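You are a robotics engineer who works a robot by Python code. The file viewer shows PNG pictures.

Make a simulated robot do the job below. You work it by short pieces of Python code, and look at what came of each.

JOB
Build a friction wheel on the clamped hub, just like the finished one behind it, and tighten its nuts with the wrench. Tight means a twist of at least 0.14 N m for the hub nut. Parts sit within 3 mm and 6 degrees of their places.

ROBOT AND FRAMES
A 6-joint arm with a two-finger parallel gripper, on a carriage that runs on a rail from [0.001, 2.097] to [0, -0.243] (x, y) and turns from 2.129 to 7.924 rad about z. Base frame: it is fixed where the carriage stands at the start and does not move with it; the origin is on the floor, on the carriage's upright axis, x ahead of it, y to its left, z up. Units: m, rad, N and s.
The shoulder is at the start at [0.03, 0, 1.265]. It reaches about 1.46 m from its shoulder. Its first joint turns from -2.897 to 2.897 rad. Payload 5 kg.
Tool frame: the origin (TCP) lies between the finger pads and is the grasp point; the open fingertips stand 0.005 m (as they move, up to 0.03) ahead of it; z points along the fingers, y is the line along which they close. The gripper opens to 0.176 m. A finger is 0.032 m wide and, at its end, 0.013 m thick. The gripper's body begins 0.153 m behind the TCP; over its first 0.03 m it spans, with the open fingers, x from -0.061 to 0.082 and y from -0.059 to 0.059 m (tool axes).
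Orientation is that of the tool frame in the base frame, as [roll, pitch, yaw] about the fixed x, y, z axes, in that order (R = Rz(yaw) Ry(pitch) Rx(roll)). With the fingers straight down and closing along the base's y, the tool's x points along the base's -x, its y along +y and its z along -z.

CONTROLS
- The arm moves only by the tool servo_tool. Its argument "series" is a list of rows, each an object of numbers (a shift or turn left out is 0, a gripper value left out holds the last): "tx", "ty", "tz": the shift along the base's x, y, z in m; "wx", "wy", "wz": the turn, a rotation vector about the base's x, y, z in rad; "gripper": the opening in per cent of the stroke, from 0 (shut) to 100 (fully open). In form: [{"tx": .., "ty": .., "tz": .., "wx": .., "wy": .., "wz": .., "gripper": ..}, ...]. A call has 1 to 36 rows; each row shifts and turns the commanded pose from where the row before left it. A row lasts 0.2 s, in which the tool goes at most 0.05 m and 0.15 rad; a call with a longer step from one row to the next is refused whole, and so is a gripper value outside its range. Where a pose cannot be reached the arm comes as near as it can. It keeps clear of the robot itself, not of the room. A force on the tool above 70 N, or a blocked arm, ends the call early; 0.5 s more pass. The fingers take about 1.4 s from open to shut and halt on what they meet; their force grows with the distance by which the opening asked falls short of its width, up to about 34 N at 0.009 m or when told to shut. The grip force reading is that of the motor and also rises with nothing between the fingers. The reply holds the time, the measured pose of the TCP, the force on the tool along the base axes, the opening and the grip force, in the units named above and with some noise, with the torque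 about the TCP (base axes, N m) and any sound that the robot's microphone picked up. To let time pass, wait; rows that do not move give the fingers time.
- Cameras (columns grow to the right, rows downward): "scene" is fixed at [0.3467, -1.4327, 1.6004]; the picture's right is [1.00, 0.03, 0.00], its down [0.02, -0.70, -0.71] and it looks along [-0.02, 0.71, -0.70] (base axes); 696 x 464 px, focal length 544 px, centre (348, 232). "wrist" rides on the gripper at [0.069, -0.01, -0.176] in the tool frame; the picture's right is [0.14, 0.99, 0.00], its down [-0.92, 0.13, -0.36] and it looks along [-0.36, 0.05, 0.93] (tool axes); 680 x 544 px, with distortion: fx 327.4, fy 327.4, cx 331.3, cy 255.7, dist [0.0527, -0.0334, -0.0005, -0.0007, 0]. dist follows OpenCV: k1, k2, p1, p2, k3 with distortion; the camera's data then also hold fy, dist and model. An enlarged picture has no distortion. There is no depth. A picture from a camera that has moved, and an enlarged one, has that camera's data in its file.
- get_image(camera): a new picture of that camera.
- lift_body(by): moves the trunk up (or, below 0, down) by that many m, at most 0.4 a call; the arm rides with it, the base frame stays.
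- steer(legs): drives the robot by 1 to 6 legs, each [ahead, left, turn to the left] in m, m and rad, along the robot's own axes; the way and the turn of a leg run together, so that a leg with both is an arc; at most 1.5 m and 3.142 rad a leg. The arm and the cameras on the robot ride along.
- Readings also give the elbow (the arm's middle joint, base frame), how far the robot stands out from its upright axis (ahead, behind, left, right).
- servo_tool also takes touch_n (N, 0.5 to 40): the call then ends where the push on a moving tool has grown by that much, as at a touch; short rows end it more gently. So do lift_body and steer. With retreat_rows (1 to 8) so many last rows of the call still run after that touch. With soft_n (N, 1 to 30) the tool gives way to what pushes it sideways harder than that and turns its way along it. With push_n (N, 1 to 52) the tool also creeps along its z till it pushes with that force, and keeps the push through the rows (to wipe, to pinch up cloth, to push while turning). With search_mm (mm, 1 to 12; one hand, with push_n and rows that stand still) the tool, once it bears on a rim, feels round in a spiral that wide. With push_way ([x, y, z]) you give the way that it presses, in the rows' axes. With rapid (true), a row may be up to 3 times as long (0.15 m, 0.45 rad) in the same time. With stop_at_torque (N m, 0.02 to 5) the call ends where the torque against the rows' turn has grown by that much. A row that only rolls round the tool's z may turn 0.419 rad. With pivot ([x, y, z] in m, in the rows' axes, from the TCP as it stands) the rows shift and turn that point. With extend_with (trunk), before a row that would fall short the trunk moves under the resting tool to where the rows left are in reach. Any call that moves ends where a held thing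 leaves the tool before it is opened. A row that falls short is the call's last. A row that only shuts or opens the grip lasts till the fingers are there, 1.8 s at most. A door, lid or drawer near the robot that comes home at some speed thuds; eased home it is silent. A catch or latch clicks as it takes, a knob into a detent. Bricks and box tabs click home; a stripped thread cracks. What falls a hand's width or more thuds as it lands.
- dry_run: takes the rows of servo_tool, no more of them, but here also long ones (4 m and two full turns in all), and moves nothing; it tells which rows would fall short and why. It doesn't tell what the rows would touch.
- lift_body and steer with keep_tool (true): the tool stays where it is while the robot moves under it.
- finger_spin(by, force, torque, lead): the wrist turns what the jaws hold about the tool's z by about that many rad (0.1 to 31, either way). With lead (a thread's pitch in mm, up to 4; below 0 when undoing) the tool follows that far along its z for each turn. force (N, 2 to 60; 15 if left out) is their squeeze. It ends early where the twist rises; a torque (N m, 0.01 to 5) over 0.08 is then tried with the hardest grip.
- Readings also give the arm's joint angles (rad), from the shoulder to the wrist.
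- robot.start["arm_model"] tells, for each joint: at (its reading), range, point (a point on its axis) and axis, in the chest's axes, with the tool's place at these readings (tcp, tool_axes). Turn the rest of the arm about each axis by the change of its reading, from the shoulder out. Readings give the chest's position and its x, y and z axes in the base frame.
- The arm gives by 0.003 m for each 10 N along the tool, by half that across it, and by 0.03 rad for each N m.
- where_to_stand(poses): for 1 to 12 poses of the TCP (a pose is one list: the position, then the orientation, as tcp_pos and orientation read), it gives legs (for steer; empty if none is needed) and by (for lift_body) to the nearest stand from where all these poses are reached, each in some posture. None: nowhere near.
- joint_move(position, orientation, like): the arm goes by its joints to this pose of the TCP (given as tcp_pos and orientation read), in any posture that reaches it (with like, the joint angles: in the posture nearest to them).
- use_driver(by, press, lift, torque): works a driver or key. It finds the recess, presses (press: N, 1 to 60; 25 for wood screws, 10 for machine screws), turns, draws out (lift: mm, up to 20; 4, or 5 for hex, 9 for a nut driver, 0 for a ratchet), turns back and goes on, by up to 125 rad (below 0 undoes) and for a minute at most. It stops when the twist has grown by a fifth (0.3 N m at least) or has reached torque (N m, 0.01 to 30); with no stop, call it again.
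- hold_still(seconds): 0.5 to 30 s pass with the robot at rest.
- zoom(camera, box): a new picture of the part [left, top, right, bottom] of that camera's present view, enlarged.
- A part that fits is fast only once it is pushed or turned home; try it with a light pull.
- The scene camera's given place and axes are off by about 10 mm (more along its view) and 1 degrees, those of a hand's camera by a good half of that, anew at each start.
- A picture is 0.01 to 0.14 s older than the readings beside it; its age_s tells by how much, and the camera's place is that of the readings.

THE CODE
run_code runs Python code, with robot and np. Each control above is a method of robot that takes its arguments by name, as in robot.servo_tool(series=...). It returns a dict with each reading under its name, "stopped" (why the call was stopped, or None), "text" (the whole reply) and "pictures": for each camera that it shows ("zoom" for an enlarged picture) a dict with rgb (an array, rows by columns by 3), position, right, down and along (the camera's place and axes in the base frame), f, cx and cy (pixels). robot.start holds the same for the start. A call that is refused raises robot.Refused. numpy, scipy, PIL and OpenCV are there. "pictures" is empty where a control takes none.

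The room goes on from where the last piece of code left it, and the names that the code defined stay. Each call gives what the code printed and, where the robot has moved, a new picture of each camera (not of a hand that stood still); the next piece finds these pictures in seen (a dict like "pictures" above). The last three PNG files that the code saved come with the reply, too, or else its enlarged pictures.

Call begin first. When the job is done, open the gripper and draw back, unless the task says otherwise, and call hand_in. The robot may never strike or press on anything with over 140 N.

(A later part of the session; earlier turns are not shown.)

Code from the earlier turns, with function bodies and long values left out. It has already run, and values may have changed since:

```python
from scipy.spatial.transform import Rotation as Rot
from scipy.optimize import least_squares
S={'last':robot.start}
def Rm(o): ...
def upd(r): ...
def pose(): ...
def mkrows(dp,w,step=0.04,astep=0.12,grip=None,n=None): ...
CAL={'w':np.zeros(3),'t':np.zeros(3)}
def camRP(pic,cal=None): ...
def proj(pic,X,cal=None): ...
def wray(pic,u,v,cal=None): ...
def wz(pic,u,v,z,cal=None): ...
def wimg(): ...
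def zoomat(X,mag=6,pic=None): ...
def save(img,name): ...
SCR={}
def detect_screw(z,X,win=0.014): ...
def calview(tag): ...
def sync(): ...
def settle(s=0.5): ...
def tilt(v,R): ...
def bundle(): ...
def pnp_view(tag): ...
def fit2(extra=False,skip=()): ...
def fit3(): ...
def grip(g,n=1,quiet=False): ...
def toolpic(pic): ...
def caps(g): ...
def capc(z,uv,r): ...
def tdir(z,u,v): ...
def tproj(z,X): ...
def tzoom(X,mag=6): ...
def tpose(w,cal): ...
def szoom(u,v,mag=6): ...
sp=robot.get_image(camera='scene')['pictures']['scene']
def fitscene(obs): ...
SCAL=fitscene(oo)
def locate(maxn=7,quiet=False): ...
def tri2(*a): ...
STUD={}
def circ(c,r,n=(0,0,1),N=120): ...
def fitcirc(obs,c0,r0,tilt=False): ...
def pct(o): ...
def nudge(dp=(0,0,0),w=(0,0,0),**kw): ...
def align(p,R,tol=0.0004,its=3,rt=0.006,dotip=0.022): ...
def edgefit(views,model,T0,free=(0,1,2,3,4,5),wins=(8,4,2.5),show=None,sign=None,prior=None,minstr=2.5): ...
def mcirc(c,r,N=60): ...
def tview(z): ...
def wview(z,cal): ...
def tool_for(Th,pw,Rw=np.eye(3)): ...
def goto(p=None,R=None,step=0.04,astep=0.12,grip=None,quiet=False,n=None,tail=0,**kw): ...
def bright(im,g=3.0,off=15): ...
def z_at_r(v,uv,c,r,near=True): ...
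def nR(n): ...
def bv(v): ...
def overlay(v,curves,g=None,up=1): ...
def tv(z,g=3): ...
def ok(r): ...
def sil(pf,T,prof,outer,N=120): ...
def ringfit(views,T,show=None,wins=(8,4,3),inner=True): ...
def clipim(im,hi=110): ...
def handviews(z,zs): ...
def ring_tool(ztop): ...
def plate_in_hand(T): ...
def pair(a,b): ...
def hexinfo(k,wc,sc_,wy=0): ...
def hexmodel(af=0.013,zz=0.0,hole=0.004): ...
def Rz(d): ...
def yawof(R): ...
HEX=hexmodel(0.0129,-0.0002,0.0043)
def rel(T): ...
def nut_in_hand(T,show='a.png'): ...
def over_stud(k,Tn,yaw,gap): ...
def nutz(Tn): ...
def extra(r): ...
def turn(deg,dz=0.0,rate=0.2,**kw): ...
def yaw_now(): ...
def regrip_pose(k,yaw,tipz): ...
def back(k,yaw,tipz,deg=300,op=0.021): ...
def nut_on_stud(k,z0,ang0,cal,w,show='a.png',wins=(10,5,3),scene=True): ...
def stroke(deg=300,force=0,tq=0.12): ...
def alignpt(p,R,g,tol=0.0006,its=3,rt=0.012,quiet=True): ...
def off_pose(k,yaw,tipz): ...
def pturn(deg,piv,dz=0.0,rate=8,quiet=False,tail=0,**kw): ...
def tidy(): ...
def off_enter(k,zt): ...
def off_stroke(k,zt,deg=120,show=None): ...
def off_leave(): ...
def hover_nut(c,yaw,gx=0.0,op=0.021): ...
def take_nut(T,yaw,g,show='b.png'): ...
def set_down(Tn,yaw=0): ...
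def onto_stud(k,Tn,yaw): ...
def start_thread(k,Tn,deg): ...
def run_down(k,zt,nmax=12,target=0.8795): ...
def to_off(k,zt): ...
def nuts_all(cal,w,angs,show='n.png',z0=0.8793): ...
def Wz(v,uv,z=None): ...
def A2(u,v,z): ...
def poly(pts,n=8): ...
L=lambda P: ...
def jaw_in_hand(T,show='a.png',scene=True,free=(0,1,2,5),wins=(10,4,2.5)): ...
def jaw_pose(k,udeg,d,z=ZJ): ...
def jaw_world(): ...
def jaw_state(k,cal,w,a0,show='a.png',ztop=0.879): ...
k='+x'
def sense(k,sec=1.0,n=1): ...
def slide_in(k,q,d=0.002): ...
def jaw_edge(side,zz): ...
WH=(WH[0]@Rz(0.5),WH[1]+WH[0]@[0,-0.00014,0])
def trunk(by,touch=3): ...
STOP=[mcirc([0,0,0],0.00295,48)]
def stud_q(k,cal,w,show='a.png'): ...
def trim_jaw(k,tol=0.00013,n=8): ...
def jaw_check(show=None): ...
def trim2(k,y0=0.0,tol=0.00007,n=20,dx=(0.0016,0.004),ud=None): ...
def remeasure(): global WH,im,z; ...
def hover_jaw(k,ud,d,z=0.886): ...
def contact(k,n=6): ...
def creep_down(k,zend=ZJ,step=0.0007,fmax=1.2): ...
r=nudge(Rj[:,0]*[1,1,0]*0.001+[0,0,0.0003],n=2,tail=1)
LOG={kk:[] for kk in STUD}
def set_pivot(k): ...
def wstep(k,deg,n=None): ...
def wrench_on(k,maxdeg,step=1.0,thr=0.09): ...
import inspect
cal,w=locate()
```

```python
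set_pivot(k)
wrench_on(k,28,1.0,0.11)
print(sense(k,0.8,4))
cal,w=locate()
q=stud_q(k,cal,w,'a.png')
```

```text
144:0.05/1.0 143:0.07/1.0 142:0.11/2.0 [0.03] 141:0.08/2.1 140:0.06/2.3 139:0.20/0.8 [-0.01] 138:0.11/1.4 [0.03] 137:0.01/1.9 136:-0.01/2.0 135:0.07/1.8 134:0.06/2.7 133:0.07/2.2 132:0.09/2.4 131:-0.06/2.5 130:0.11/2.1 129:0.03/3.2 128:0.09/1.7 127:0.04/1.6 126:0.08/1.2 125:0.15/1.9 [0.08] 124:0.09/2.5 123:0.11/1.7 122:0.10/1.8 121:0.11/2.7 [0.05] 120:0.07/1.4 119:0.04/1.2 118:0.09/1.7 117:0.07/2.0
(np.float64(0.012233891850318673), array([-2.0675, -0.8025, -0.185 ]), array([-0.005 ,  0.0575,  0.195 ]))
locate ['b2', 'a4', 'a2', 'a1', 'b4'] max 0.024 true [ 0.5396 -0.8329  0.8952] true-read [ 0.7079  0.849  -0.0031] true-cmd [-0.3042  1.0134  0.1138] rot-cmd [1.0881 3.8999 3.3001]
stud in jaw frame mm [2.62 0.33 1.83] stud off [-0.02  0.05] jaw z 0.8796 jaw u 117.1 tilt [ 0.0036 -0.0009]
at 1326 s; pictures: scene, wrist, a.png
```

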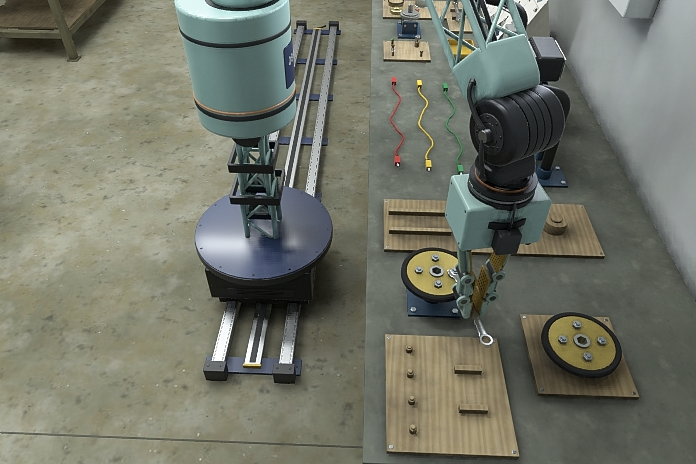

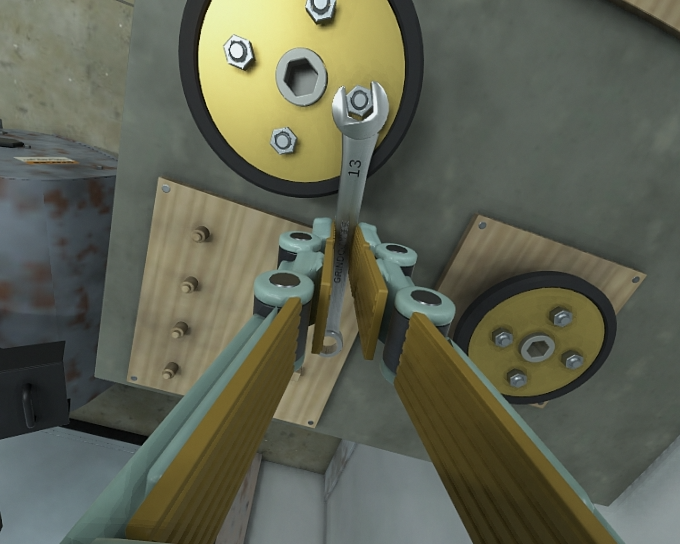

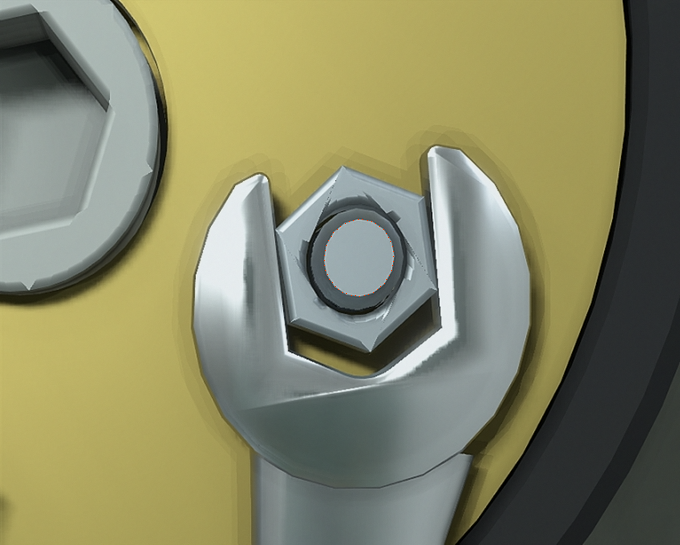

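```python
import matplotlib
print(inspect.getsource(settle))
L=np.array(LOG[k])
for l in L[-56:]:
    h=np.radians(l[0]+165.5);er=np.array([np.cos(h),np.sin(h)]);et=np.array([-np.sin(h),np.cos(h)])
    print(f'{l[0]:.0f} tau {l[1]:.3f} Fr {l[2:4]@er:.2f} Ft {l[2:4]@et:.2f} Fz {l[4]:.2f} Tz {l[5]:.2f}')
r=settle(1.0);print(r['text'])
```

```text
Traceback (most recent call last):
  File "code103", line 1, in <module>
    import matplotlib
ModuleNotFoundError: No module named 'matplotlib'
at 1326 s; pictures: none, as the robot has not moved
```

```python
L=np.array(LOG[k])
for l in L[-56:]:
    h=np.radians(l[0]+165.5);er=np.array([np.cos(h),np.sin(h)]);et=np.array([-np.sin(h),np.cos(h)])
    print(f'{l[0]:.0f} tau {l[1]:.3f} Fr {l[2:4]@er:.2f} Ft {l[2:4]@et:.2f} Fz {l[4]:.2f} Tz {l[5]:.2f}')
r=settle(1.0);print(r['text'])
```

```text
-188 tau 0.058 Fr 0.61 Ft -0.86 Fz -1.04 Tz 0.13
-189 tau 0.035 Fr 1.53 Ft -0.76 Fz 0.11 Tz 0.10
-190 tau 0.109 Fr -0.21 Ft -0.61 Fz -0.91 Tz 0.16
169 tau 0.005 Fr -1.25 Ft -1.15 Fz -1.53 Tz 0.10
168 tau 0.012 Fr 0.43 Ft -0.93 Fz -0.22 Tz 0.09
167 tau -0.062 Fr 1.06 Ft -0.48 Fz -1.39 Tz -0.02
166 tau 0.014 Fr 0.84 Ft -0.42 Fz -0.20 Tz 0.05
165 tau 0.025 Fr 0.64 Ft 0.06 Fz -1.32 Tz 0.02
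164 tau 0.033 Fr 0.11 Ft -0.68 Fz -0.50 Tz 0.09
163 tau -0.007 Fr 0.92 Ft -0.66 Fz -0.25 Tz 0.05
162 tau -0.004 Fr 0.50 Ft -0.28 Fz -2.11 Tz 0.02
161 tau 0.022 Fr -0.95 Ft -1.42 Fz -0.49 Tz 0.14
160 tau 0.040 Fr -0.60 Ft -1.08 Fz -0.80 Tz 0.13
159 tau 0.020 Fr 0.96 Ft -0.46 Fz -0.49 Tz 0.06
158 tau -0.038 Fr -0.06 Ft -1.76 Fz -0.40 Tz 0.11
157 tau -0.044 Fr 0.97 Ft -0.40 Fz -0.33 Tz -0.01
156 tau -0.016 Fr 0.26 Ft -0.31 Fz -0.13 Tz 0.01
155 tau 0.066 Fr -1.89 Ft -0.79 Fz -1.72 Tz 0.13
154 tau -0.059 Fr 0.86 Ft -0.33 Fz -0.99 Tz -0.03
153 tau 0.040 Fr 1.16 Ft 0.26 Fz -0.04 Tz 0.02
152 tau 0.037 Fr -0.27 Ft 0.32 Fz -1.17 Tz 0.01
151 tau 0.043 Fr -0.00 Ft 0.28 Fz -1.45 Tz 0.02
150 tau -0.008 Fr -0.14 Ft -0.10 Fz -0.25 Tz 0.00
149 tau 0.034 Fr -0.37 Ft 0.41 Fz -2.04 Tz 0.00
148 tau 0.027 Fr -1.01 Ft 0.31 Fz -2.00 Tz 0.00
147 tau -0.001 Fr 0.98 Ft -0.72 Fz -0.20 Tz 0.06
146 tau 0.114 Fr -0.63 Ft -0.19 Fz -0.62 Tz 0.13
145 tau -0.011 Fr 1.92 Ft -0.83 Fz -1.29 Tz 0.06
144 tau 0.052 Fr -0.96 Ft 0.25 Fz -1.56 Tz 0.03
143 tau 0.075 Fr -0.51 Ft -0.91 Fz -0.64 Tz 0.15
142 tau 0.113 Fr 1.24 Ft -1.51 Fz -1.05 Tz 0.24
141 tau 0.080 Fr 1.77 Ft -1.06 Fz 0.07 Tz 0.17
140 tau 0.063 Fr 1.96 Ft -1.14 Fz 0.04 Tz 0.16
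139 tau 0.201 Fr -0.40 Ft -0.71 Fz -1.94 Tz 0.26
138 tau 0.113 Fr -0.18 Ft -1.41 Fz -0.39 Tz 0.23
137 tau 0.006 Fr 0.56 Ft -1.84 Fz -0.10 Tz 0.16
136 tau -0.013 Fr -0.93 Ft -1.73 Fz -0.39 Tz 0.13
135 tau 0.068 Fr 1.49 Ft -1.08 Fz -0.36 Tz 0.16
134 tau 0.057 Fr 2.52 Ft -0.85 Fz -0.17 Tz 0.13
133 tau 0.067 Fr 2.09 Ft -0.73 Fz -0.15 Tz 0.13
132 tau 0.087 Fr 0.05 Ft -2.43 Fz -2.20 Tz 0.29
131 tau -0.065 Fr -1.15 Ft -2.23 Fz -1.37 Tz 0.12
130 tau 0.108 Fr 1.65 Ft -1.33 Fz -2.02 Tz 0.22
129 tau 0.032 Fr 3.09 Ft -0.66 Fz -1.08 Tz 0.09
128 tau 0.094 Fr 1.57 Ft -0.53 Fz 0.19 Tz 0.14
127 tau 0.045 Fr 1.28 Ft -1.01 Fz -0.31 Tz 0.13
126 tau 0.082 Fr 0.83 Ft -0.81 Fz -1.90 Tz 0.15
125 tau 0.152 Fr 1.82 Ft -0.67 Fz -1.94 Tz 0.21
124 tau 0.086 Fr 1.43 Ft -2.07 Fz -0.22 Tz 0.26
123 tau 0.109 Fr 1.67 Ft -0.47 Fz -0.02 Tz 0.15
122 tau 0.102 Fr 1.67 Ft -0.56 Fz 0.08 Tz 0.15
121 tau 0.110 Fr 2.42 Ft -1.17 Fz -0.18 Tz 0.21
120 tau 0.068 Fr -0.31 Ft -1.34 Fz -1.26 Tz 0.18
119 tau 0.041 Fr 0.16 Ft -1.19 Fz -0.93 Tz 0.14
118 tau 0.088 Fr 0.35 Ft -1.70 Fz -0.36 Tz 0.23
117 tau 0.074 Fr 0.80 Ft -1.86 Fz -0.02 Tz 0.23
t: 1327.2
tcp_pos: [0.5389, -0.8337, 0.8952]
orientation: [-3.141, 0.012, 1.771]
ft_force: [-1.2, -0.2, -0.2]
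mean force: [-2.38, -0.98, 0.0]
ft_torque: [0.03, 0.0, 0.19]
opening: 0.0131
gripper_force: 33.4
joint angles: [1.019, 1.089, 0.0, 1.223, -0.005, 0.817, 0.356]
elbow: [0.3401, -0.5077, 1.5115]
trunk travel left (down, up): [-0.219, 0.131]
robot x, y, heading: [-0.0014, -0.0014, 0.002]
stands out: [0.607, 0.247, 2.327, 0.901]
chest position: [0.0003, 0.0, 1.2517]
chest axes: [[1.0, 0.0, 0.0001], [0.0, 1.0, 0.0], [-0.0001, 0.0, 1.0]]
at 1327 s; pictures: scene, wrist
```

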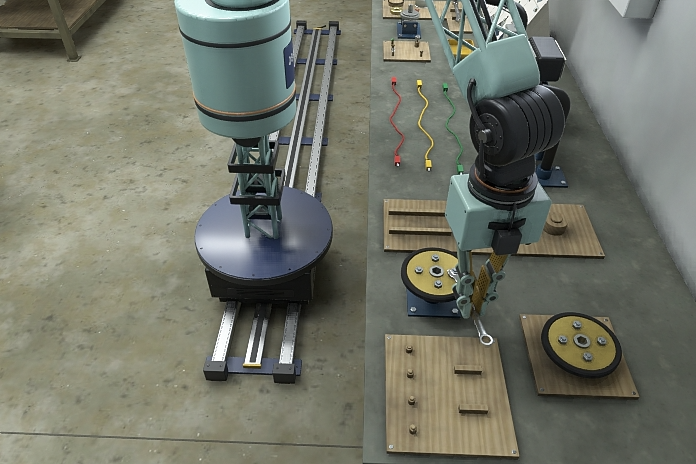

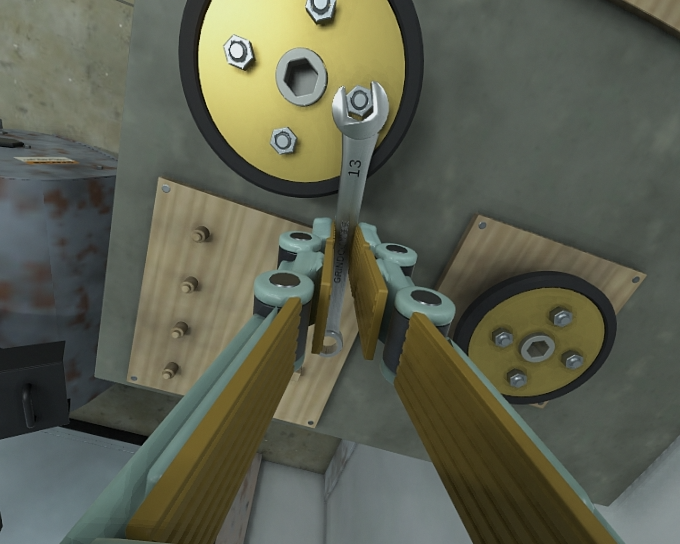

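```python
def tau_of(r,mean=True):
    F=np.array(r.get('mean force',r['ft_force']) if mean else r['ft_force']);T=np.array(r['ft_torque']);rr=-S['piv']
    et=np.array([-rr[1],rr[0]])/np.linalg.norm(rr[:2])
    return T[2]+rr[0]*F[1]-rr[1]*F[0],F[:2]@et,T[2]
def wraw(deg,n=1,tail=0,**kw):
    rows=[{'wz':float(np.radians(deg)/n)}]*n+[{'tx':0.0}]*tail
    r=upd(robot.servo_tool(series=rows,pivot=[float(x) for x in S['piv']],**kw))
    if r['stopped']: print('STOP',r['stopped']);sync();raise RuntimeError
    S['cR']=Rz(deg)@S['cR'];S['cp']=S['cp']+S['piv']-Rz(deg)@S['piv'];S['piv']=Rz(deg)@S['piv'];S['ang']+=deg
    return r
set_pivot(k)
for i in range(4):
    t0=S['last']['t'] if isinstance(S['last'],dict) else None
    r=wraw(-2,1);o=[(r['t'],)+tau_of(r,False)]
    for j in range(4):
        r=settle(0.5);o.append((r['t'],)+tau_of(r))
    print(round(S['ang']),t0,' | '.join(f'{a:.1f}: {b:.2f} ({c:.1f},{d:.2f})' for a,b,c,d in o))
cal,w=locate()
q=stud_q(k,cal,w,'a.png')
```

```text
115 1327.2 1327.7: 0.17 (-0.9,0.25) | 1328.2: 0.05 (-1.5,0.17) | 1328.7: 0.09 (-1.8,0.24) | 1329.2: 0.10 (-1.2,0.20) | 1329.8: -0.03 (-1.2,0.07)
113 1329.8 1330.3: 0.26 (0.1,0.26) | 1330.9: 0.15 (-0.7,0.21) | 1331.4: 0.10 (-0.5,0.14) | 1331.9: 0.02 (-1.0,0.10) | 1332.5: -0.03 (-1.3,0.07)
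111 1332.5 1333.0: 0.14 (-0.9,0.21) | 1333.5: 0.07 (-2.0,0.24) | 1334.0: 0.05 (-1.7,0.19) | 1334.5: -0.00 (-1.7,0.14) | 1335.0: 0.04 (-2.4,0.24)
109 1335.0 1335.7: 0.08 (-1.5,0.21) | 1336.2: 0.11 (-0.6,0.16) | 1336.8: 0.11 (-0.7,0.17) | 1337.3: 0.05 (-1.1,0.14) | 1337.8: 0.10 (-0.6,0.15)
locate ['a2', 'a4', 'b2', 'a1'] max 0.024 true [ 0.5281 -0.8349  0.8957] true-read [-0.7218  1.3826  0.3544] true-cmd [-0.4527  0.8092  0.5713] rot-cmd [-2.0305  2.5019  0.6569]
stud in jaw frame mm [2.87 0.35 1.69] stud off [-0.02  0.05] jaw z 0.8797 jaw u 108.9 tilt [0.0023 0.0022]
at 1338 s; pictures: scene, wrist, a.png
```

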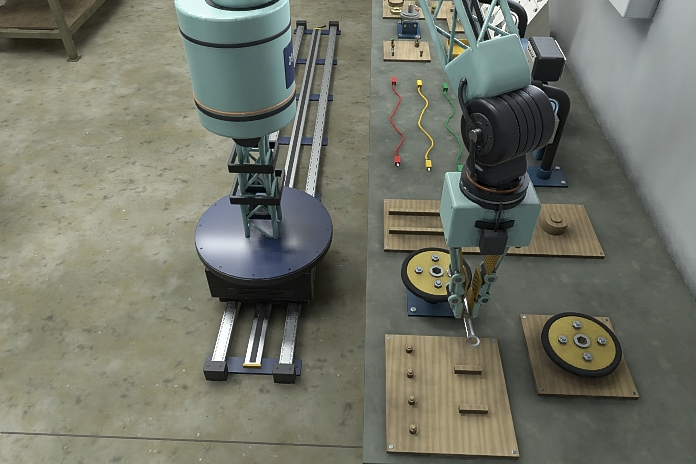

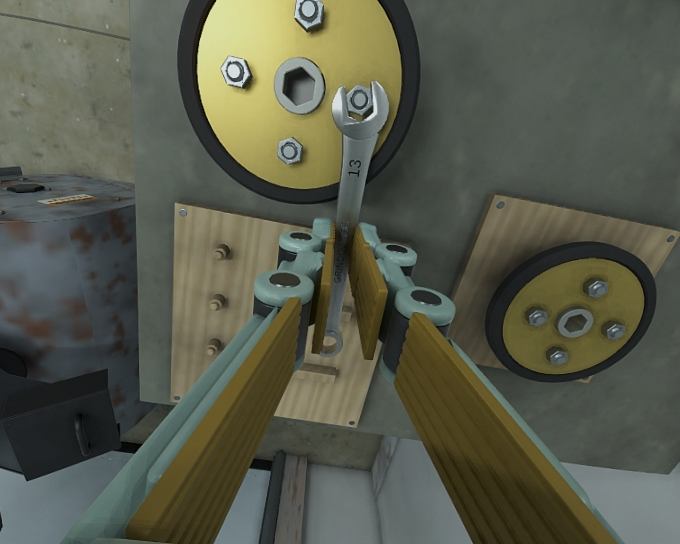

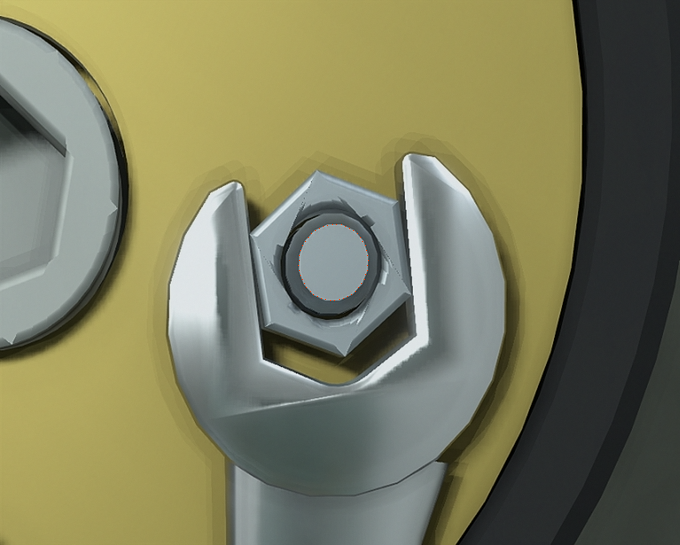

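```python
SEAT={'+x':'seat at about u=144, now 109 (35 deg past)'}
set_pivot(k)
r=wraw(6,6,2)
print(sense(k,0.8,3))
cal,w=locate()
q=stud_q(k,cal,w,'a.png')
```

```text
(np.float64(-0.02357682863293034), array([-1.56  , -0.7333, -1.04  ]), array([-0.0133,  0.05  ,  0.1167]))
locate ['b2', 'a4', 'a2', 'a1', 'b4'] max 0.012 true [ 0.5366 -0.8339  0.8955] true-read [-0.602   0.5913  2.2046] true-cmd [-0.5171  0.5844  0.4215] rot-cmd [ 2.1082  4.8928 -1.2901]
stud in jaw frame mm [3.02 0.33 1.44] stud off [-0.02  0.05] jaw z 0.88 jaw u 114.8 tilt [ 0.0046 -0.002 ]
at 1342 s; pictures: scene, wrist, a.png
```

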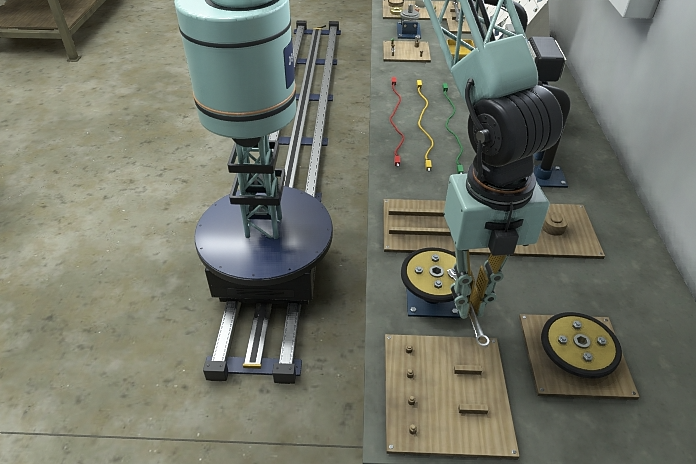

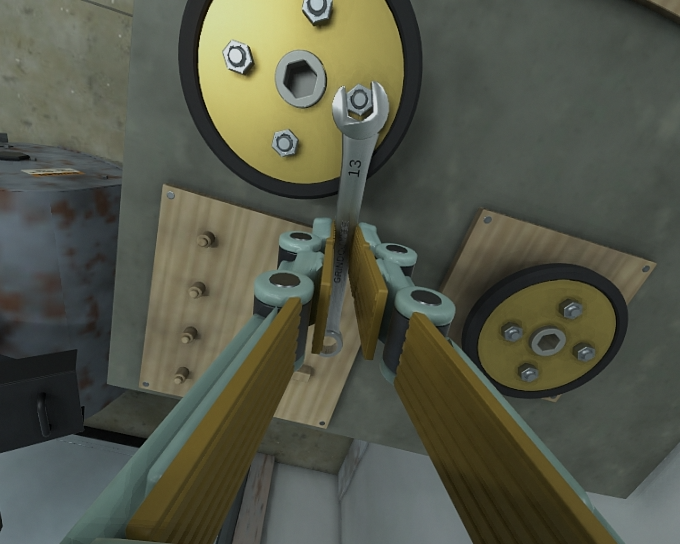

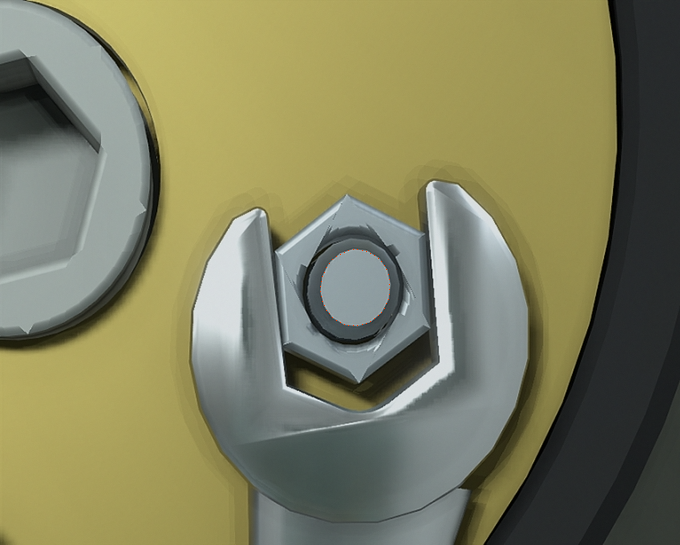

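```python
Rj,Oj=jaw_world()
r=nudge(Rj[:,1]*0.0004,quiet=True)
print(sense(k,0.8,2))
r=nudge([0,0,0.008],step=0.001,touch_n=3)
print(sense(k,0.8,2))
cal,w=locate()
q=stud_q(k,cal,w,'a.png')
```

```text
(np.float64(-0.03966494906060687), array([-1.705, -0.885, -0.835]), array([-0.005,  0.015,  0.115]))
t 1346.1 pos [ 0.5363 -0.8354  0.9025] ori [-3.141  0.012  1.725] F [ 0.3  0.5 -1.2] T [ 0.01 -0.01  0.  ] open 0.0131 gf 33.9 stopped None
(np.float64(0.014049415582049194), array([ 0.155,  0.075, -0.68 ]), array([-0.005, -0.01 ,  0.   ]))
locate ['b2', 'a4', 'a2', 'a1', 'b4'] max 0.008 true [ 0.5366 -0.8341  0.9037] true-read [0.1628 1.3477 1.3539] true-cmd [-0.1893  0.6088  0.5694] rot-cmd [ 2.3743  4.1007 -5.1858]
stud in jaw frame mm [ 3.19  0.53 -6.72] stud off [-0.    0.06] jaw z 0.8881 jaw u 114.6 tilt [ 0.0038 -0.0022]
at 1348 s; pictures: scene, wrist, a.png
```

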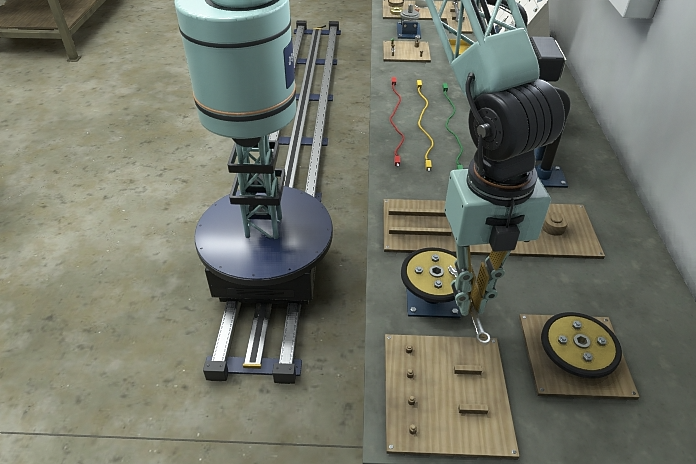

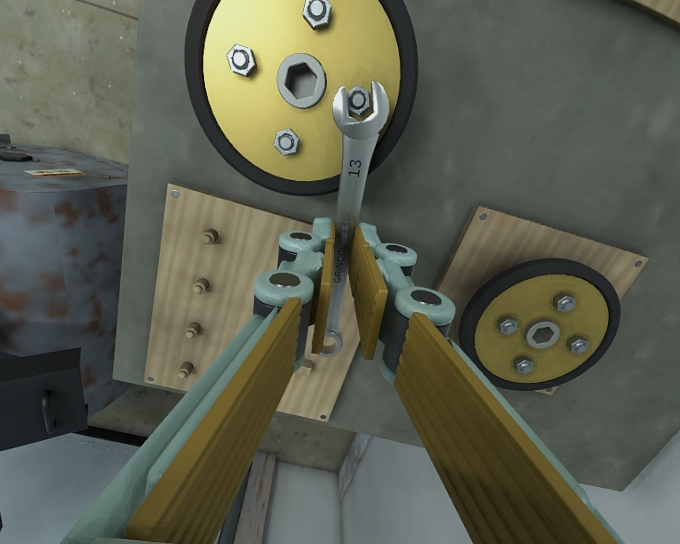

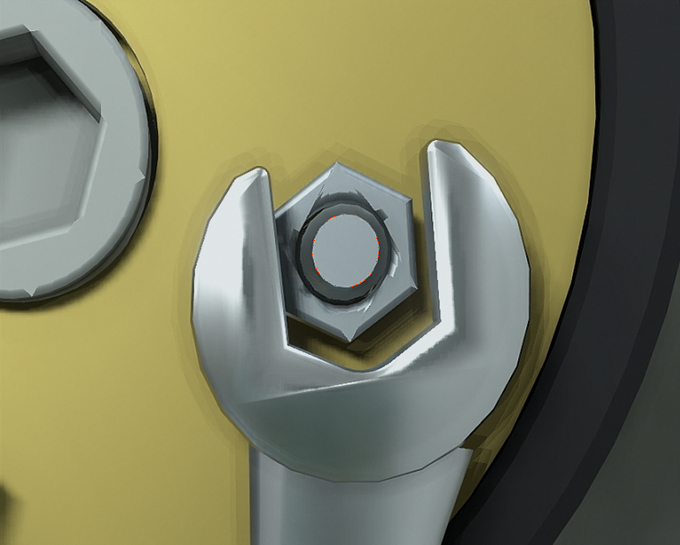

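```python
r=nudge([0,0,0.02],step=0.01,quiet=True)
r=nudge([0.012,-0.028,0.0],step=0.01)
settle(0.6);cal,w=locate()
res_=nuts_all(cal,w,{'-x':0,'+x':55,'-y':30,'+y':30})
```

```text
t 1349.9 pos [ 0.5501 -0.8626  0.9229] ori [3.136 0.012 1.734] F [-0.3 -0.9 -1.1] T [ 0.    0.01 -0.01] open 0.0131 gf 33.9 stopped None
locate ['a3', 'a4', 'b2', 'a2', 'a1', 'b3', 'b4'] max 0.047 true [ 0.5488 -0.8616  0.9241] true-read [-1.0299  0.6404  0.826 ] true-cmd [0.018  1.1015 1.0416] rot-cmd [-1.6155 -1.9888  3.5752]
edgefit p [ 0.4564 -0.7518  0.879 ] rotvec deg [0.     0.     0.1483] med px 0.53 n 105
edgefit p [ 0.5207 -0.7524  0.8786] rotvec deg [ 0.      0.     -1.6936] med px 0.52 n 143
edgefit p [ 0.4886 -0.7842  0.8794] rotvec deg [ 0.      0.     -0.2647] med px 0.31 n 143
edgefit p [ 0.4927 -0.6999  0.8579] rotvec deg [0.     0.     0.7658] med px 0.21 n 72
at 1350 s; pictures: scene, wrist, n.png
```

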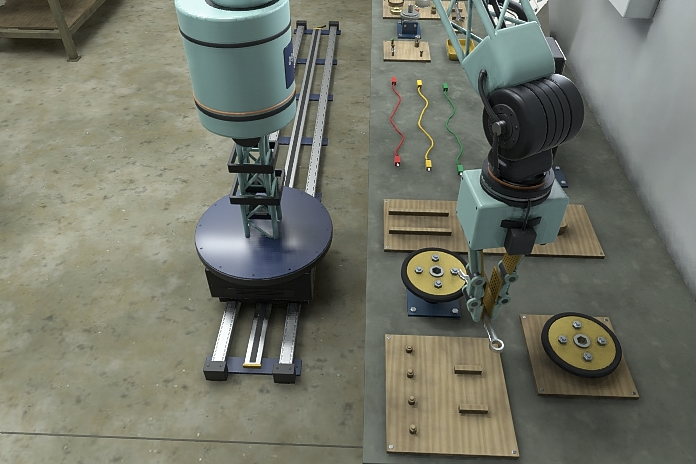

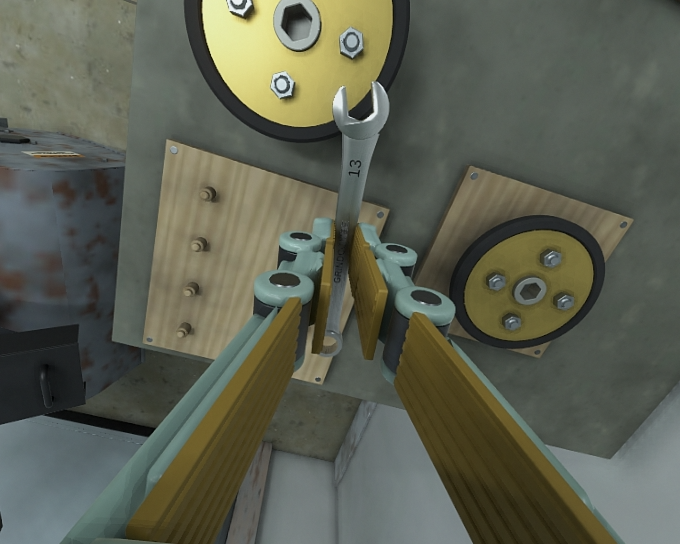

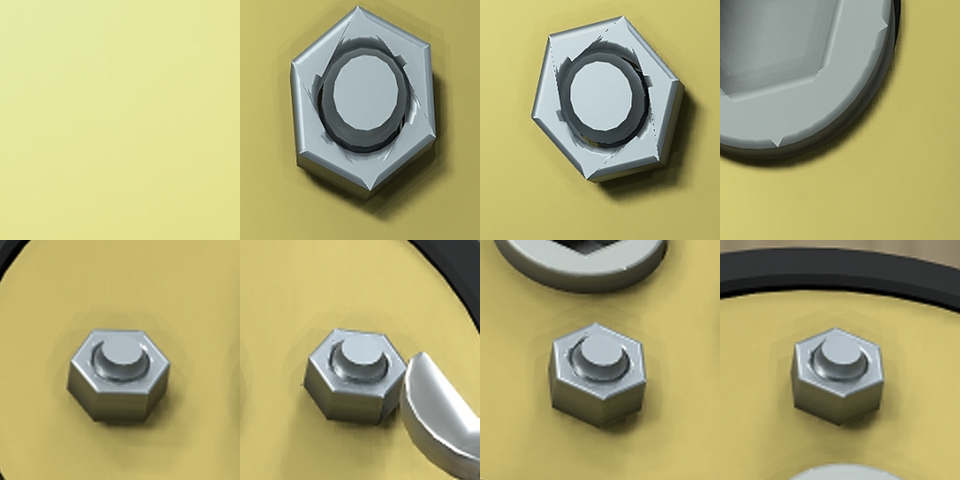

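```python
def nut_meas(k,cal,w,a0,z0=0.879,show='n.png'):
    X=np.r_[STUD[k][:2],z0];z=zoomat(X,6,w);zs=szoom(*proj(sp,X,SCAL)[0],12)
    T=edgefit([wview(z,cal)],HEX[:1],(Rz(a0),X),free=(0,1,5),wins=(8,4,2),minstr=4)
    if show: save(overlay((z,cal),[HEX[0][0]@T[0].T+T[1]]),show)
    return yawof(T[0]),T
def preview(k,ud,d=0.022,z=0.905):
    p,R=jaw_pose(k,ud,d,z)
    r=goto(S['cp']+p-S['tp'],Rot.from_matrix(R@S['tR'].T).as_matrix()@S['cR'],step=0.025,astep=0.1);assert ok(r)
    settle(0.6);return locate()
k='-x'
p,R=jaw_pose(k,-300,0.022,0.91)
print(p,yawof(R))
print(robot.dry_run(series=mkrows(p-S['tp'],Rot.from_matrix(R@S['tR'].T).as_rotvec(),0.025,0.1,None,None))['text'])
cal,w=preview(k,-300,0.022,0.91)
a,T=nut_meas(k,cal,w,0);print(a)
```

```text
[ 0.3894 -0.8286  0.9258] 44.27045480566966
every row is in reach
t 1353.0 pos [ 0.3896 -0.8286  0.9253] ori [3.14  0.007 0.764] F [0.3 0.1 0. ] T [0.03 0.03 0.01] open 0.0131 gf 33.1 stopped None
locate ['a3', 'a4'] max 0.001 true [ 0.3901 -0.8282  0.9251] true-read [0.2704 0.7563 0.1264] true-cmd [0.6402 1.4085 0.3938] rot-cmd [ 3.5519 -2.322  -1.3377]
edgefit p [ 0.4569 -0.7523  0.879 ] rotvec deg [0.     0.     0.1606] med px 0.24 n 72
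0.1605659407037636
at 1354 s; pictures: scene, wrist, n.png
```

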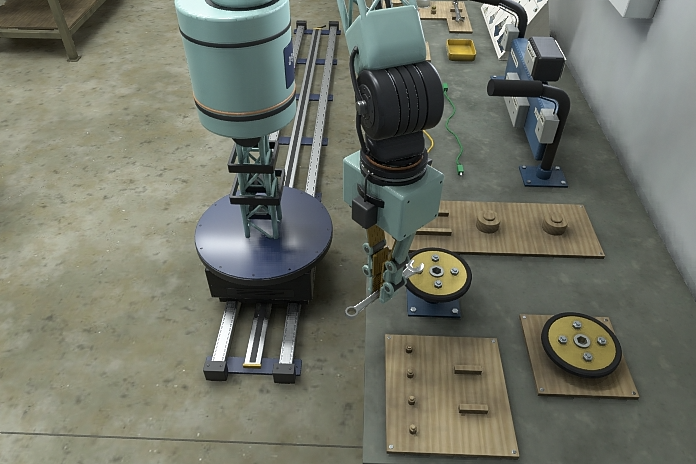

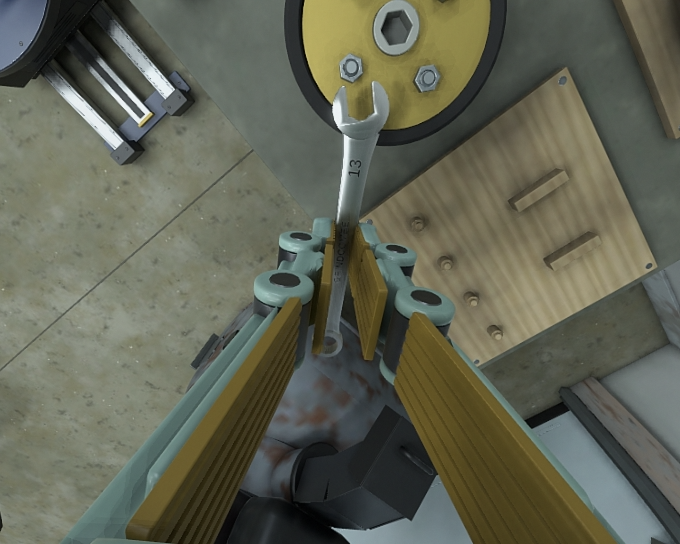

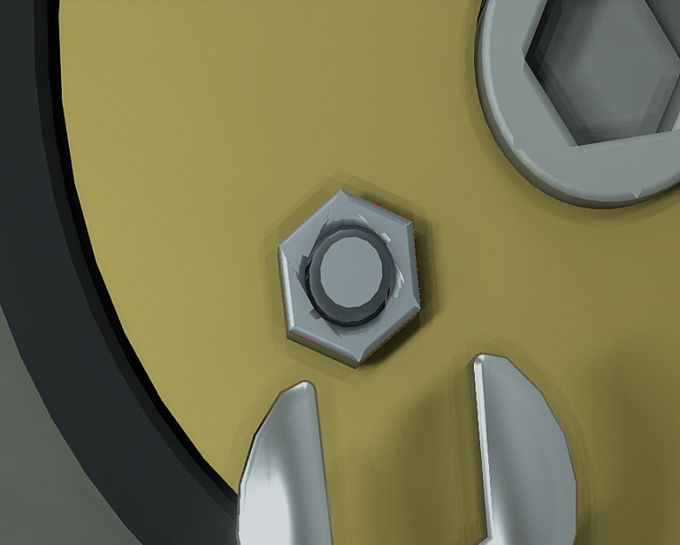

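```python
WH_old=(WH[0].copy(),WH[1].copy());print('old',WH[1],WH[0][:,2])
remeasure()
print((WH[1]-WH_old[1])*1000)
print(SCR)
```

```text
old [ 0.0804 -0.0017  0.0147] [-0.0136  0.0027 -0.9999]
edgefit p [ 0.0803 -0.0018  0.0153] rotvec deg [0. 0. 0.] med px 0.49 n 261
1 [6.54 6.6  6.72 6.6  6.6  6.56 6.6  6.56 6.56 6.6  6.58] slope deg -0.19 y at 2mm 6.596
-1 [-7.5  -7.48 -7.48 -7.48 -7.48 -7.48 -7.48 -7.48 -7.52 -7.48 -7.44] slope deg 0.09 y at 2mm -7.483
WH [ 0.0804 -0.0014  0.0153] [-0.0063  0.0027 -1.    ]
[-0.0214  0.3314  0.5866]
{'a1': array([ 0.4054, -1.0493,  0.8118]), 'a2': array([ 0.4057, -0.8538,  0.8118]), 'a3': array([ 0.5862, -0.8541,  0.8118]), 'b1': array([ 0.6499, -0.945 ,  0.8118]), 'b2': array([ 0.6501, -0.7994,  0.8118]), 'b3': array([ 0.7956, -0.9453,  0.8118]), 'b4': array([ 0.7957, -0.7996,  0.8119]), 'c1': array([ 0.4061, -0.6305,  0.8118]), 'c2': array([ 0.4064, -0.4849,  0.8118]), 'c3': array([ 0.8359, -0.6311,  0.8118]), 'c4': array([ 0.8362, -0.4854,  0.8118]), 'a4': array([ 0.5859, -1.0496,  0.8118])}
at 1354 s; pictures: a.png
```

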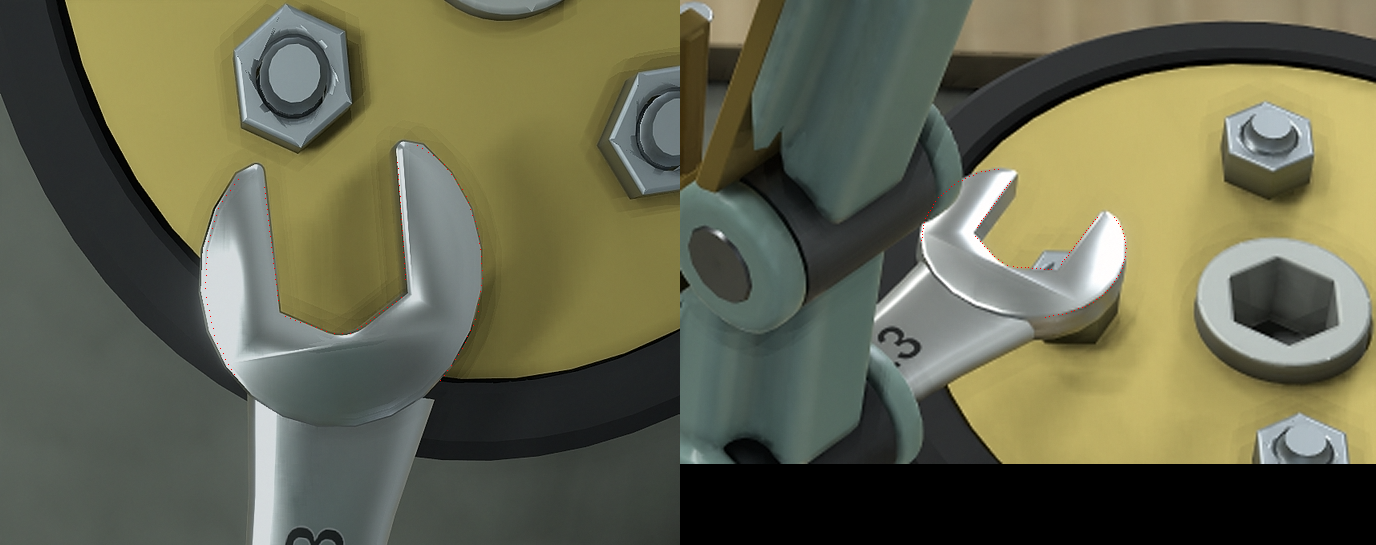

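```python
WH=(Rot.from_rotvec([0,-0.004,0]).as_matrix()@WH_old[0],np.array([WH_old[1][0],WH_old[1][1],0.0150]));print(WH)
cal,w=preview(k,-300,0.005,0.897)
hover_jaw(k,-300,0.005)
q=trim2(k,0.0,tol=0.0001,dx=(0.0043,0.006),n=14);print(q)
cal,w=locate();q=stud_q(k,cal,w,'a.png')
```

```text
(array([[ 0.9625, -0.2711, -0.0096],
       [-0.2711, -0.9626,  0.0027],
       [-0.01  , -0.    , -0.9999]]), array([ 0.0804, -0.0017,  0.015 ]))
t 1354.2 pos [ 0.3979 -0.815   0.913 ] ori [3.131 0.018 0.776] F [ 0.  -0.1  0.3] T [-0.05  0.   -0.02] open 0.0131 gf 33.6 stopped None
locate ['a3', 'a4'] max 0.001 true [ 0.3975 -0.8141  0.9141] true-read [0.1337 1.6484 1.8027] true-cmd [0.2681 1.2265 1.7172] rot-cmd [ 5.1777 -1.7363  3.0811]
aligned: err mm [ 0.23  0.02 -0.11] rot mrad [-0.5 -1.7  2.7] its 1
stud in jaw frame mm [ 5.29 -0.45 -5.04] stud off [ 0.47 -0.42] jaw z 0.8864 jaw u 59.9 tilt [ 0.002  -0.0032]
stud in jaw frame mm [ 3.91 -0.22 -5.55] stud off [-0.07  0.17] jaw z 0.887 jaw u 59.9 tilt [ 0.0037 -0.0003]
stud in jaw frame mm [ 4.79  0.43 -4.14] stud off [0.4  0.21] jaw z 0.8855 jaw u 59.8 tilt [ 0.0013 -0.0011]
stud in jaw frame mm [ 5.34 -0.38 -4.  ] stud off [ 0.26 -0.18] jaw z 0.8854 jaw u 59.9 tilt [ 0.0026 -0.0013]
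stud in jaw frame mm [ 6.18  0.14 -5.04] stud off [ 0.07 -0.25] jaw z 0.8864 jaw u 60.0 tilt [ 0.0022 -0.0025]
stud in jaw frame mm [ 4.81  0.53 -4.31] stud off [ 0.15 -0.04] jaw z 0.8857 jaw u 59.9 tilt [ 0.0004 -0.0015]
stud in jaw frame mm [ 4.79  0.51 -4.31] stud off [ 0.11 -0.02] jaw z 0.8857 jaw u 59.9 tilt [ 0.0003 -0.0014]
stud in jaw frame mm [ 5.3  -0.27 -4.76] stud off [ 0.5  -0.37] jaw z 0.8862 jaw u 59.9 tilt [ 0.0028 -0.0013]
stud in jaw frame mm [ 5.31 -0.3  -4.76] stud off [ 0.51 -0.39] jaw z 0.8862 jaw u 59.9 tilt [ 0.0028 -0.0013]
stud in jaw frame mm [ 6.31  0.75 -4.15] stud off [-0.18  0.41] jaw z 0.8855 jaw u 59.9 tilt [ 0.0019 -0.0013]
stud in jaw frame mm [ 5.1  -1.09 -5.57] stud off [0.21 0.15] jaw z 0.887 jaw u 59.8 tilt [ 0.0015 -0.0014]
stud in jaw frame mm [ 5.43  0.29 -4.63] stud off [0.16 0.04] jaw z 0.886 jaw u 59.9 tilt [ 0.0024 -0.0016]
stud in jaw frame mm [ 5.42  0.27 -4.53] stud off [0.16 0.03] jaw z 0.8859 jaw u 59.9 tilt [ 0.0024 -0.0017]
stud in jaw frame mm [ 4.44 -0.38 -4.53] stud off [ 0.3  -0.29] jaw z 0.8859 jaw u 60.0 tilt [ 0.0039 -0.0001]
None
locate ['a3'] max 0.001 true [ 0.3983 -0.8135  0.9019] true-read [0.0578 0.9168 1.7109] true-cmd [1.3356 1.9288 1.4795] rot-cmd [-3.1811  4.3974  0.1917]
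stud in jaw frame mm [ 4.42 -0.37 -4.5 ] stud off [ 0.32 -0.31] jaw z 0.8859 jaw u 60.0 tilt [ 0.0039 -0.0001]
at 1373 s; pictures: scene, wrist, a.png
```

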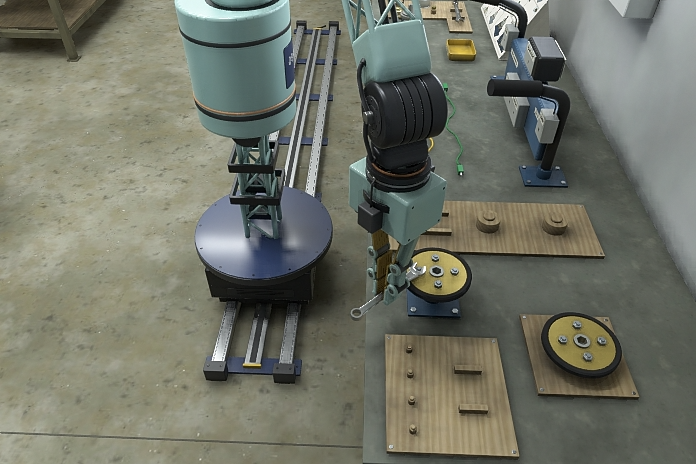

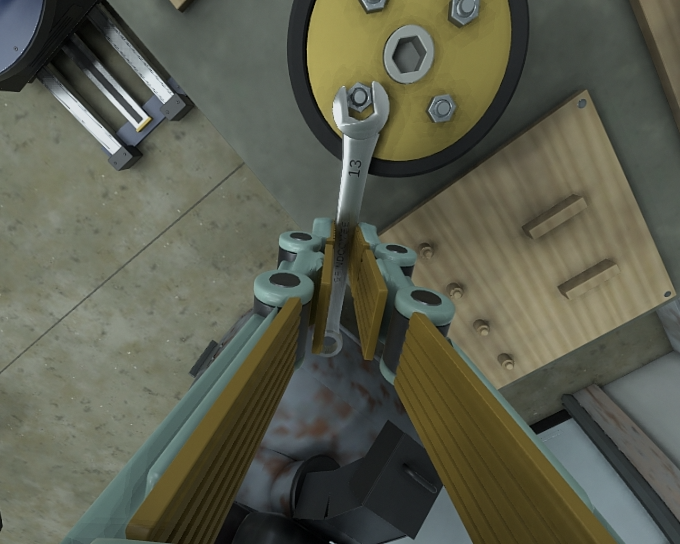

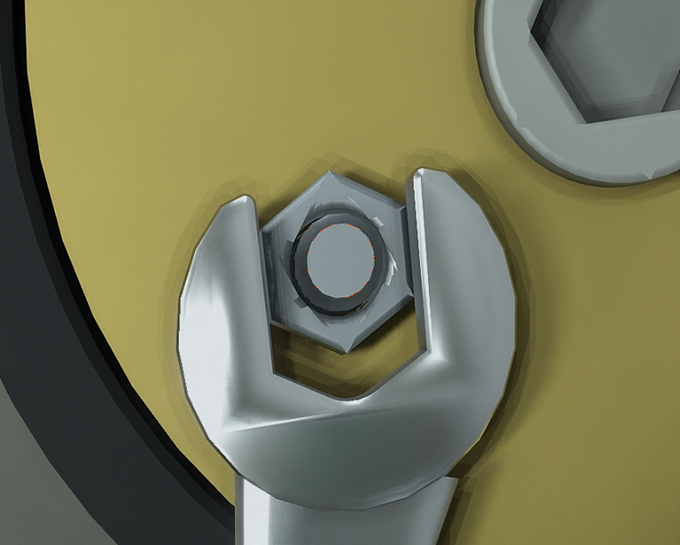

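```python
import io,contextlib
def locate(maxn=7,quiet=False,studs=True):
    w=wimg();R,p=camRP(w);c=[];LM=dict(SCR)
    for n,X in SCR.items():
        u,v=proj(w,X)[0];q=(X-p)@R
        if 15<u<665 and 15<v<529 and q[2]>0.05 and np.hypot(q[0],q[1])/q[2]<1.25: c.append((np.hypot(q[0],q[1])/q[2],n))
    oo=[]
    for _,n in sorted(c):
        z=zoomat(SCR[n],5,w);b=detect_screw(z,SCR[n],0.005)
        if b is not None: oo.append((n,z,b[1]))
        if len(oo)>=maxn: break
    def solve(oo):
        while True:
            def res(x):
                cal={'w':CAL['w']+x[:3],'t':CAL['t']+x[3:]};out=[]
                for n,z,uv in oo:
                    R,p=camRP(z,cal);d=(LM[n]-p)@R[:,2];out+=list((proj(z,LM[n],cal)[0]-uv)/z['f']*d/(0.00003 if n in SCR else 0.00005))
                return np.array(out+list(x[:3]/0.002)+list(x[3:]/0.001))
            s=least_squares(res,np.zeros(6),x_scale=0.001,loss='soft_l1',f_scale=2)
            e=np.linalg.norm(s.fun[:-6].reshape(-1,2),axis=1)*0.03
            if len(oo)>3 and e.max()>0.1: oo.pop(int(e.argmax()))
            else: break
        return {'w':CAL['w']+s.x[:3],'t':CAL['t']+s.x[3:]},e
    cal,e=solve(oo)
    if studs and len(oo)<4:
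        for n in STUD:
            X=np.r_[STUD[n][:2],0.8814];u,v=proj(w,X,cal)[0]
            if not(15<u<665 and 6<v<529): continue
            z=zoomat(X,6,w)
            try:
                with contextlib.redirect_stdout(io.StringIO()):
                    T=edgefit([wview(z,cal)],STOP,(np.eye(3),X),free=(0,1),wins=(9,5,3,2),minstr=4)
            except Exception as ex: continue
            if np.linalg.norm(T[1]-X)<0.0015: LM[n]=X;oo.append((n,z,proj(z,T[1],cal)[0]))
        cal,e=solve(oo)
    S['tp'],S['tR']=tpose(w,cal);S['cal']=cal
    if not quiet: print('locate',[o[0] for o in oo],'e',e.round(3),'true',S['tp'],'true-read',(S['tp']-pose()[0])*1000,'true-cmd',(S['tp']-S['cp'])*1000,'rot-cmd',Rot.from_matrix(S['tR']@S['cR'].T).as_rotvec()*1000)
    return cal,w
for i in range(2):
    cal,w=locate();q=stud_q(k,cal,w,'a.png')
q=trim2(k,0.0,tol=0.0001,dx=(0.0043,0.006),n=20);print(q)
cal,w=locate();q=stud_q(k,cal,w,'a.png')
```

```text
locate ['a3', '-x', '-y'] e [0.001 0.005 0.005] true [ 0.3978 -0.8132  0.9026] true-read [-0.3508  1.233   2.4189] true-cmd [0.927  2.2451 2.1875] rot-cmd [-3.1037  4.285  -0.0499]
stud in jaw frame mm [ 4.46 -0.43 -5.22] stud off [ 0. -0.] jaw z 0.8866 jaw u 60.0 tilt [ 0.0038 -0.0002]
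locate ['a3', '-x', '-y'] e [0.001 0.005 0.005] true [ 0.3978 -0.8132  0.9026] true-read [-0.3512  1.2337  2.4101] true-cmd [0.9266 2.2457 2.1787] rot-cmd [-3.0848  4.2777 -0.0773]
stud in jaw frame mm [ 4.46 -0.43 -5.22] stud off [ 0. -0.] jaw z 0.8866 jaw u 60.0 tilt [ 0.0038 -0.0002]
stud in jaw frame mm [ 4.47 -0.41 -5.24] stud off [ 0.   -0.01] jaw z 0.8866 jaw u 60.0 tilt [ 0.0038 -0.0002]
stud in jaw frame mm [ 5.38  0.19 -4.67] stud off [0.02 0.01] jaw z 0.8861 jaw u 59.9 tilt [ 0.0021 -0.0024]
stud in jaw frame mm [ 5.39  0.15 -4.72] stud off [0.03 0.01] jaw z 0.8861 jaw u 59.9 tilt [ 0.0023 -0.0023]
stud in jaw frame mm [ 5.39  0.15 -4.72] stud off [0.02 0.01] jaw z 0.8861 jaw u 59.9 tilt [ 0.0023 -0.0023]
stud in jaw frame mm [ 5.39  0.15 -4.71] stud off [0.03 0.01] jaw z 0.8861 jaw u 59.9 tilt [ 0.0024 -0.0023]
stud in jaw frame mm [ 5.39  0.15 -4.72] stud off [0.02 0.01] jaw z 0.8861 jaw u 59.9 tilt [ 0.0024 -0.0023]
stud in jaw frame mm [ 5.35 -0.83 -3.99] stud off [0.02 0.  ] jaw z 0.8854 jaw u 59.9 tilt [ 0.0028 -0.0013]
stud in jaw frame mm [ 4.84  0.05 -4.65] stud off [ 0.02 -0.  ] jaw z 0.886 jaw u 59.9 tilt [ 0.0024 -0.0018]
[ 0.0048  0.     -0.0046]
locate ['a3', '-x', '-y'] e [0.003 0.013 0.017] true [ 0.398  -0.8137  0.9019] true-read [ 0.409   0.6979 -0.0481] true-cmd [0.7229 1.7068 1.8176] rot-cmd [-1.4876  2.8586 -1.0206]
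stud in jaw frame mm [ 4.84  0.05 -4.64] stud off [ 0.02 -0.  ] jaw z 0.886 jaw u 59.9 tilt [ 0.0024 -0.0018]
at 1381 s; pictures: scene, wrist, a.png
```

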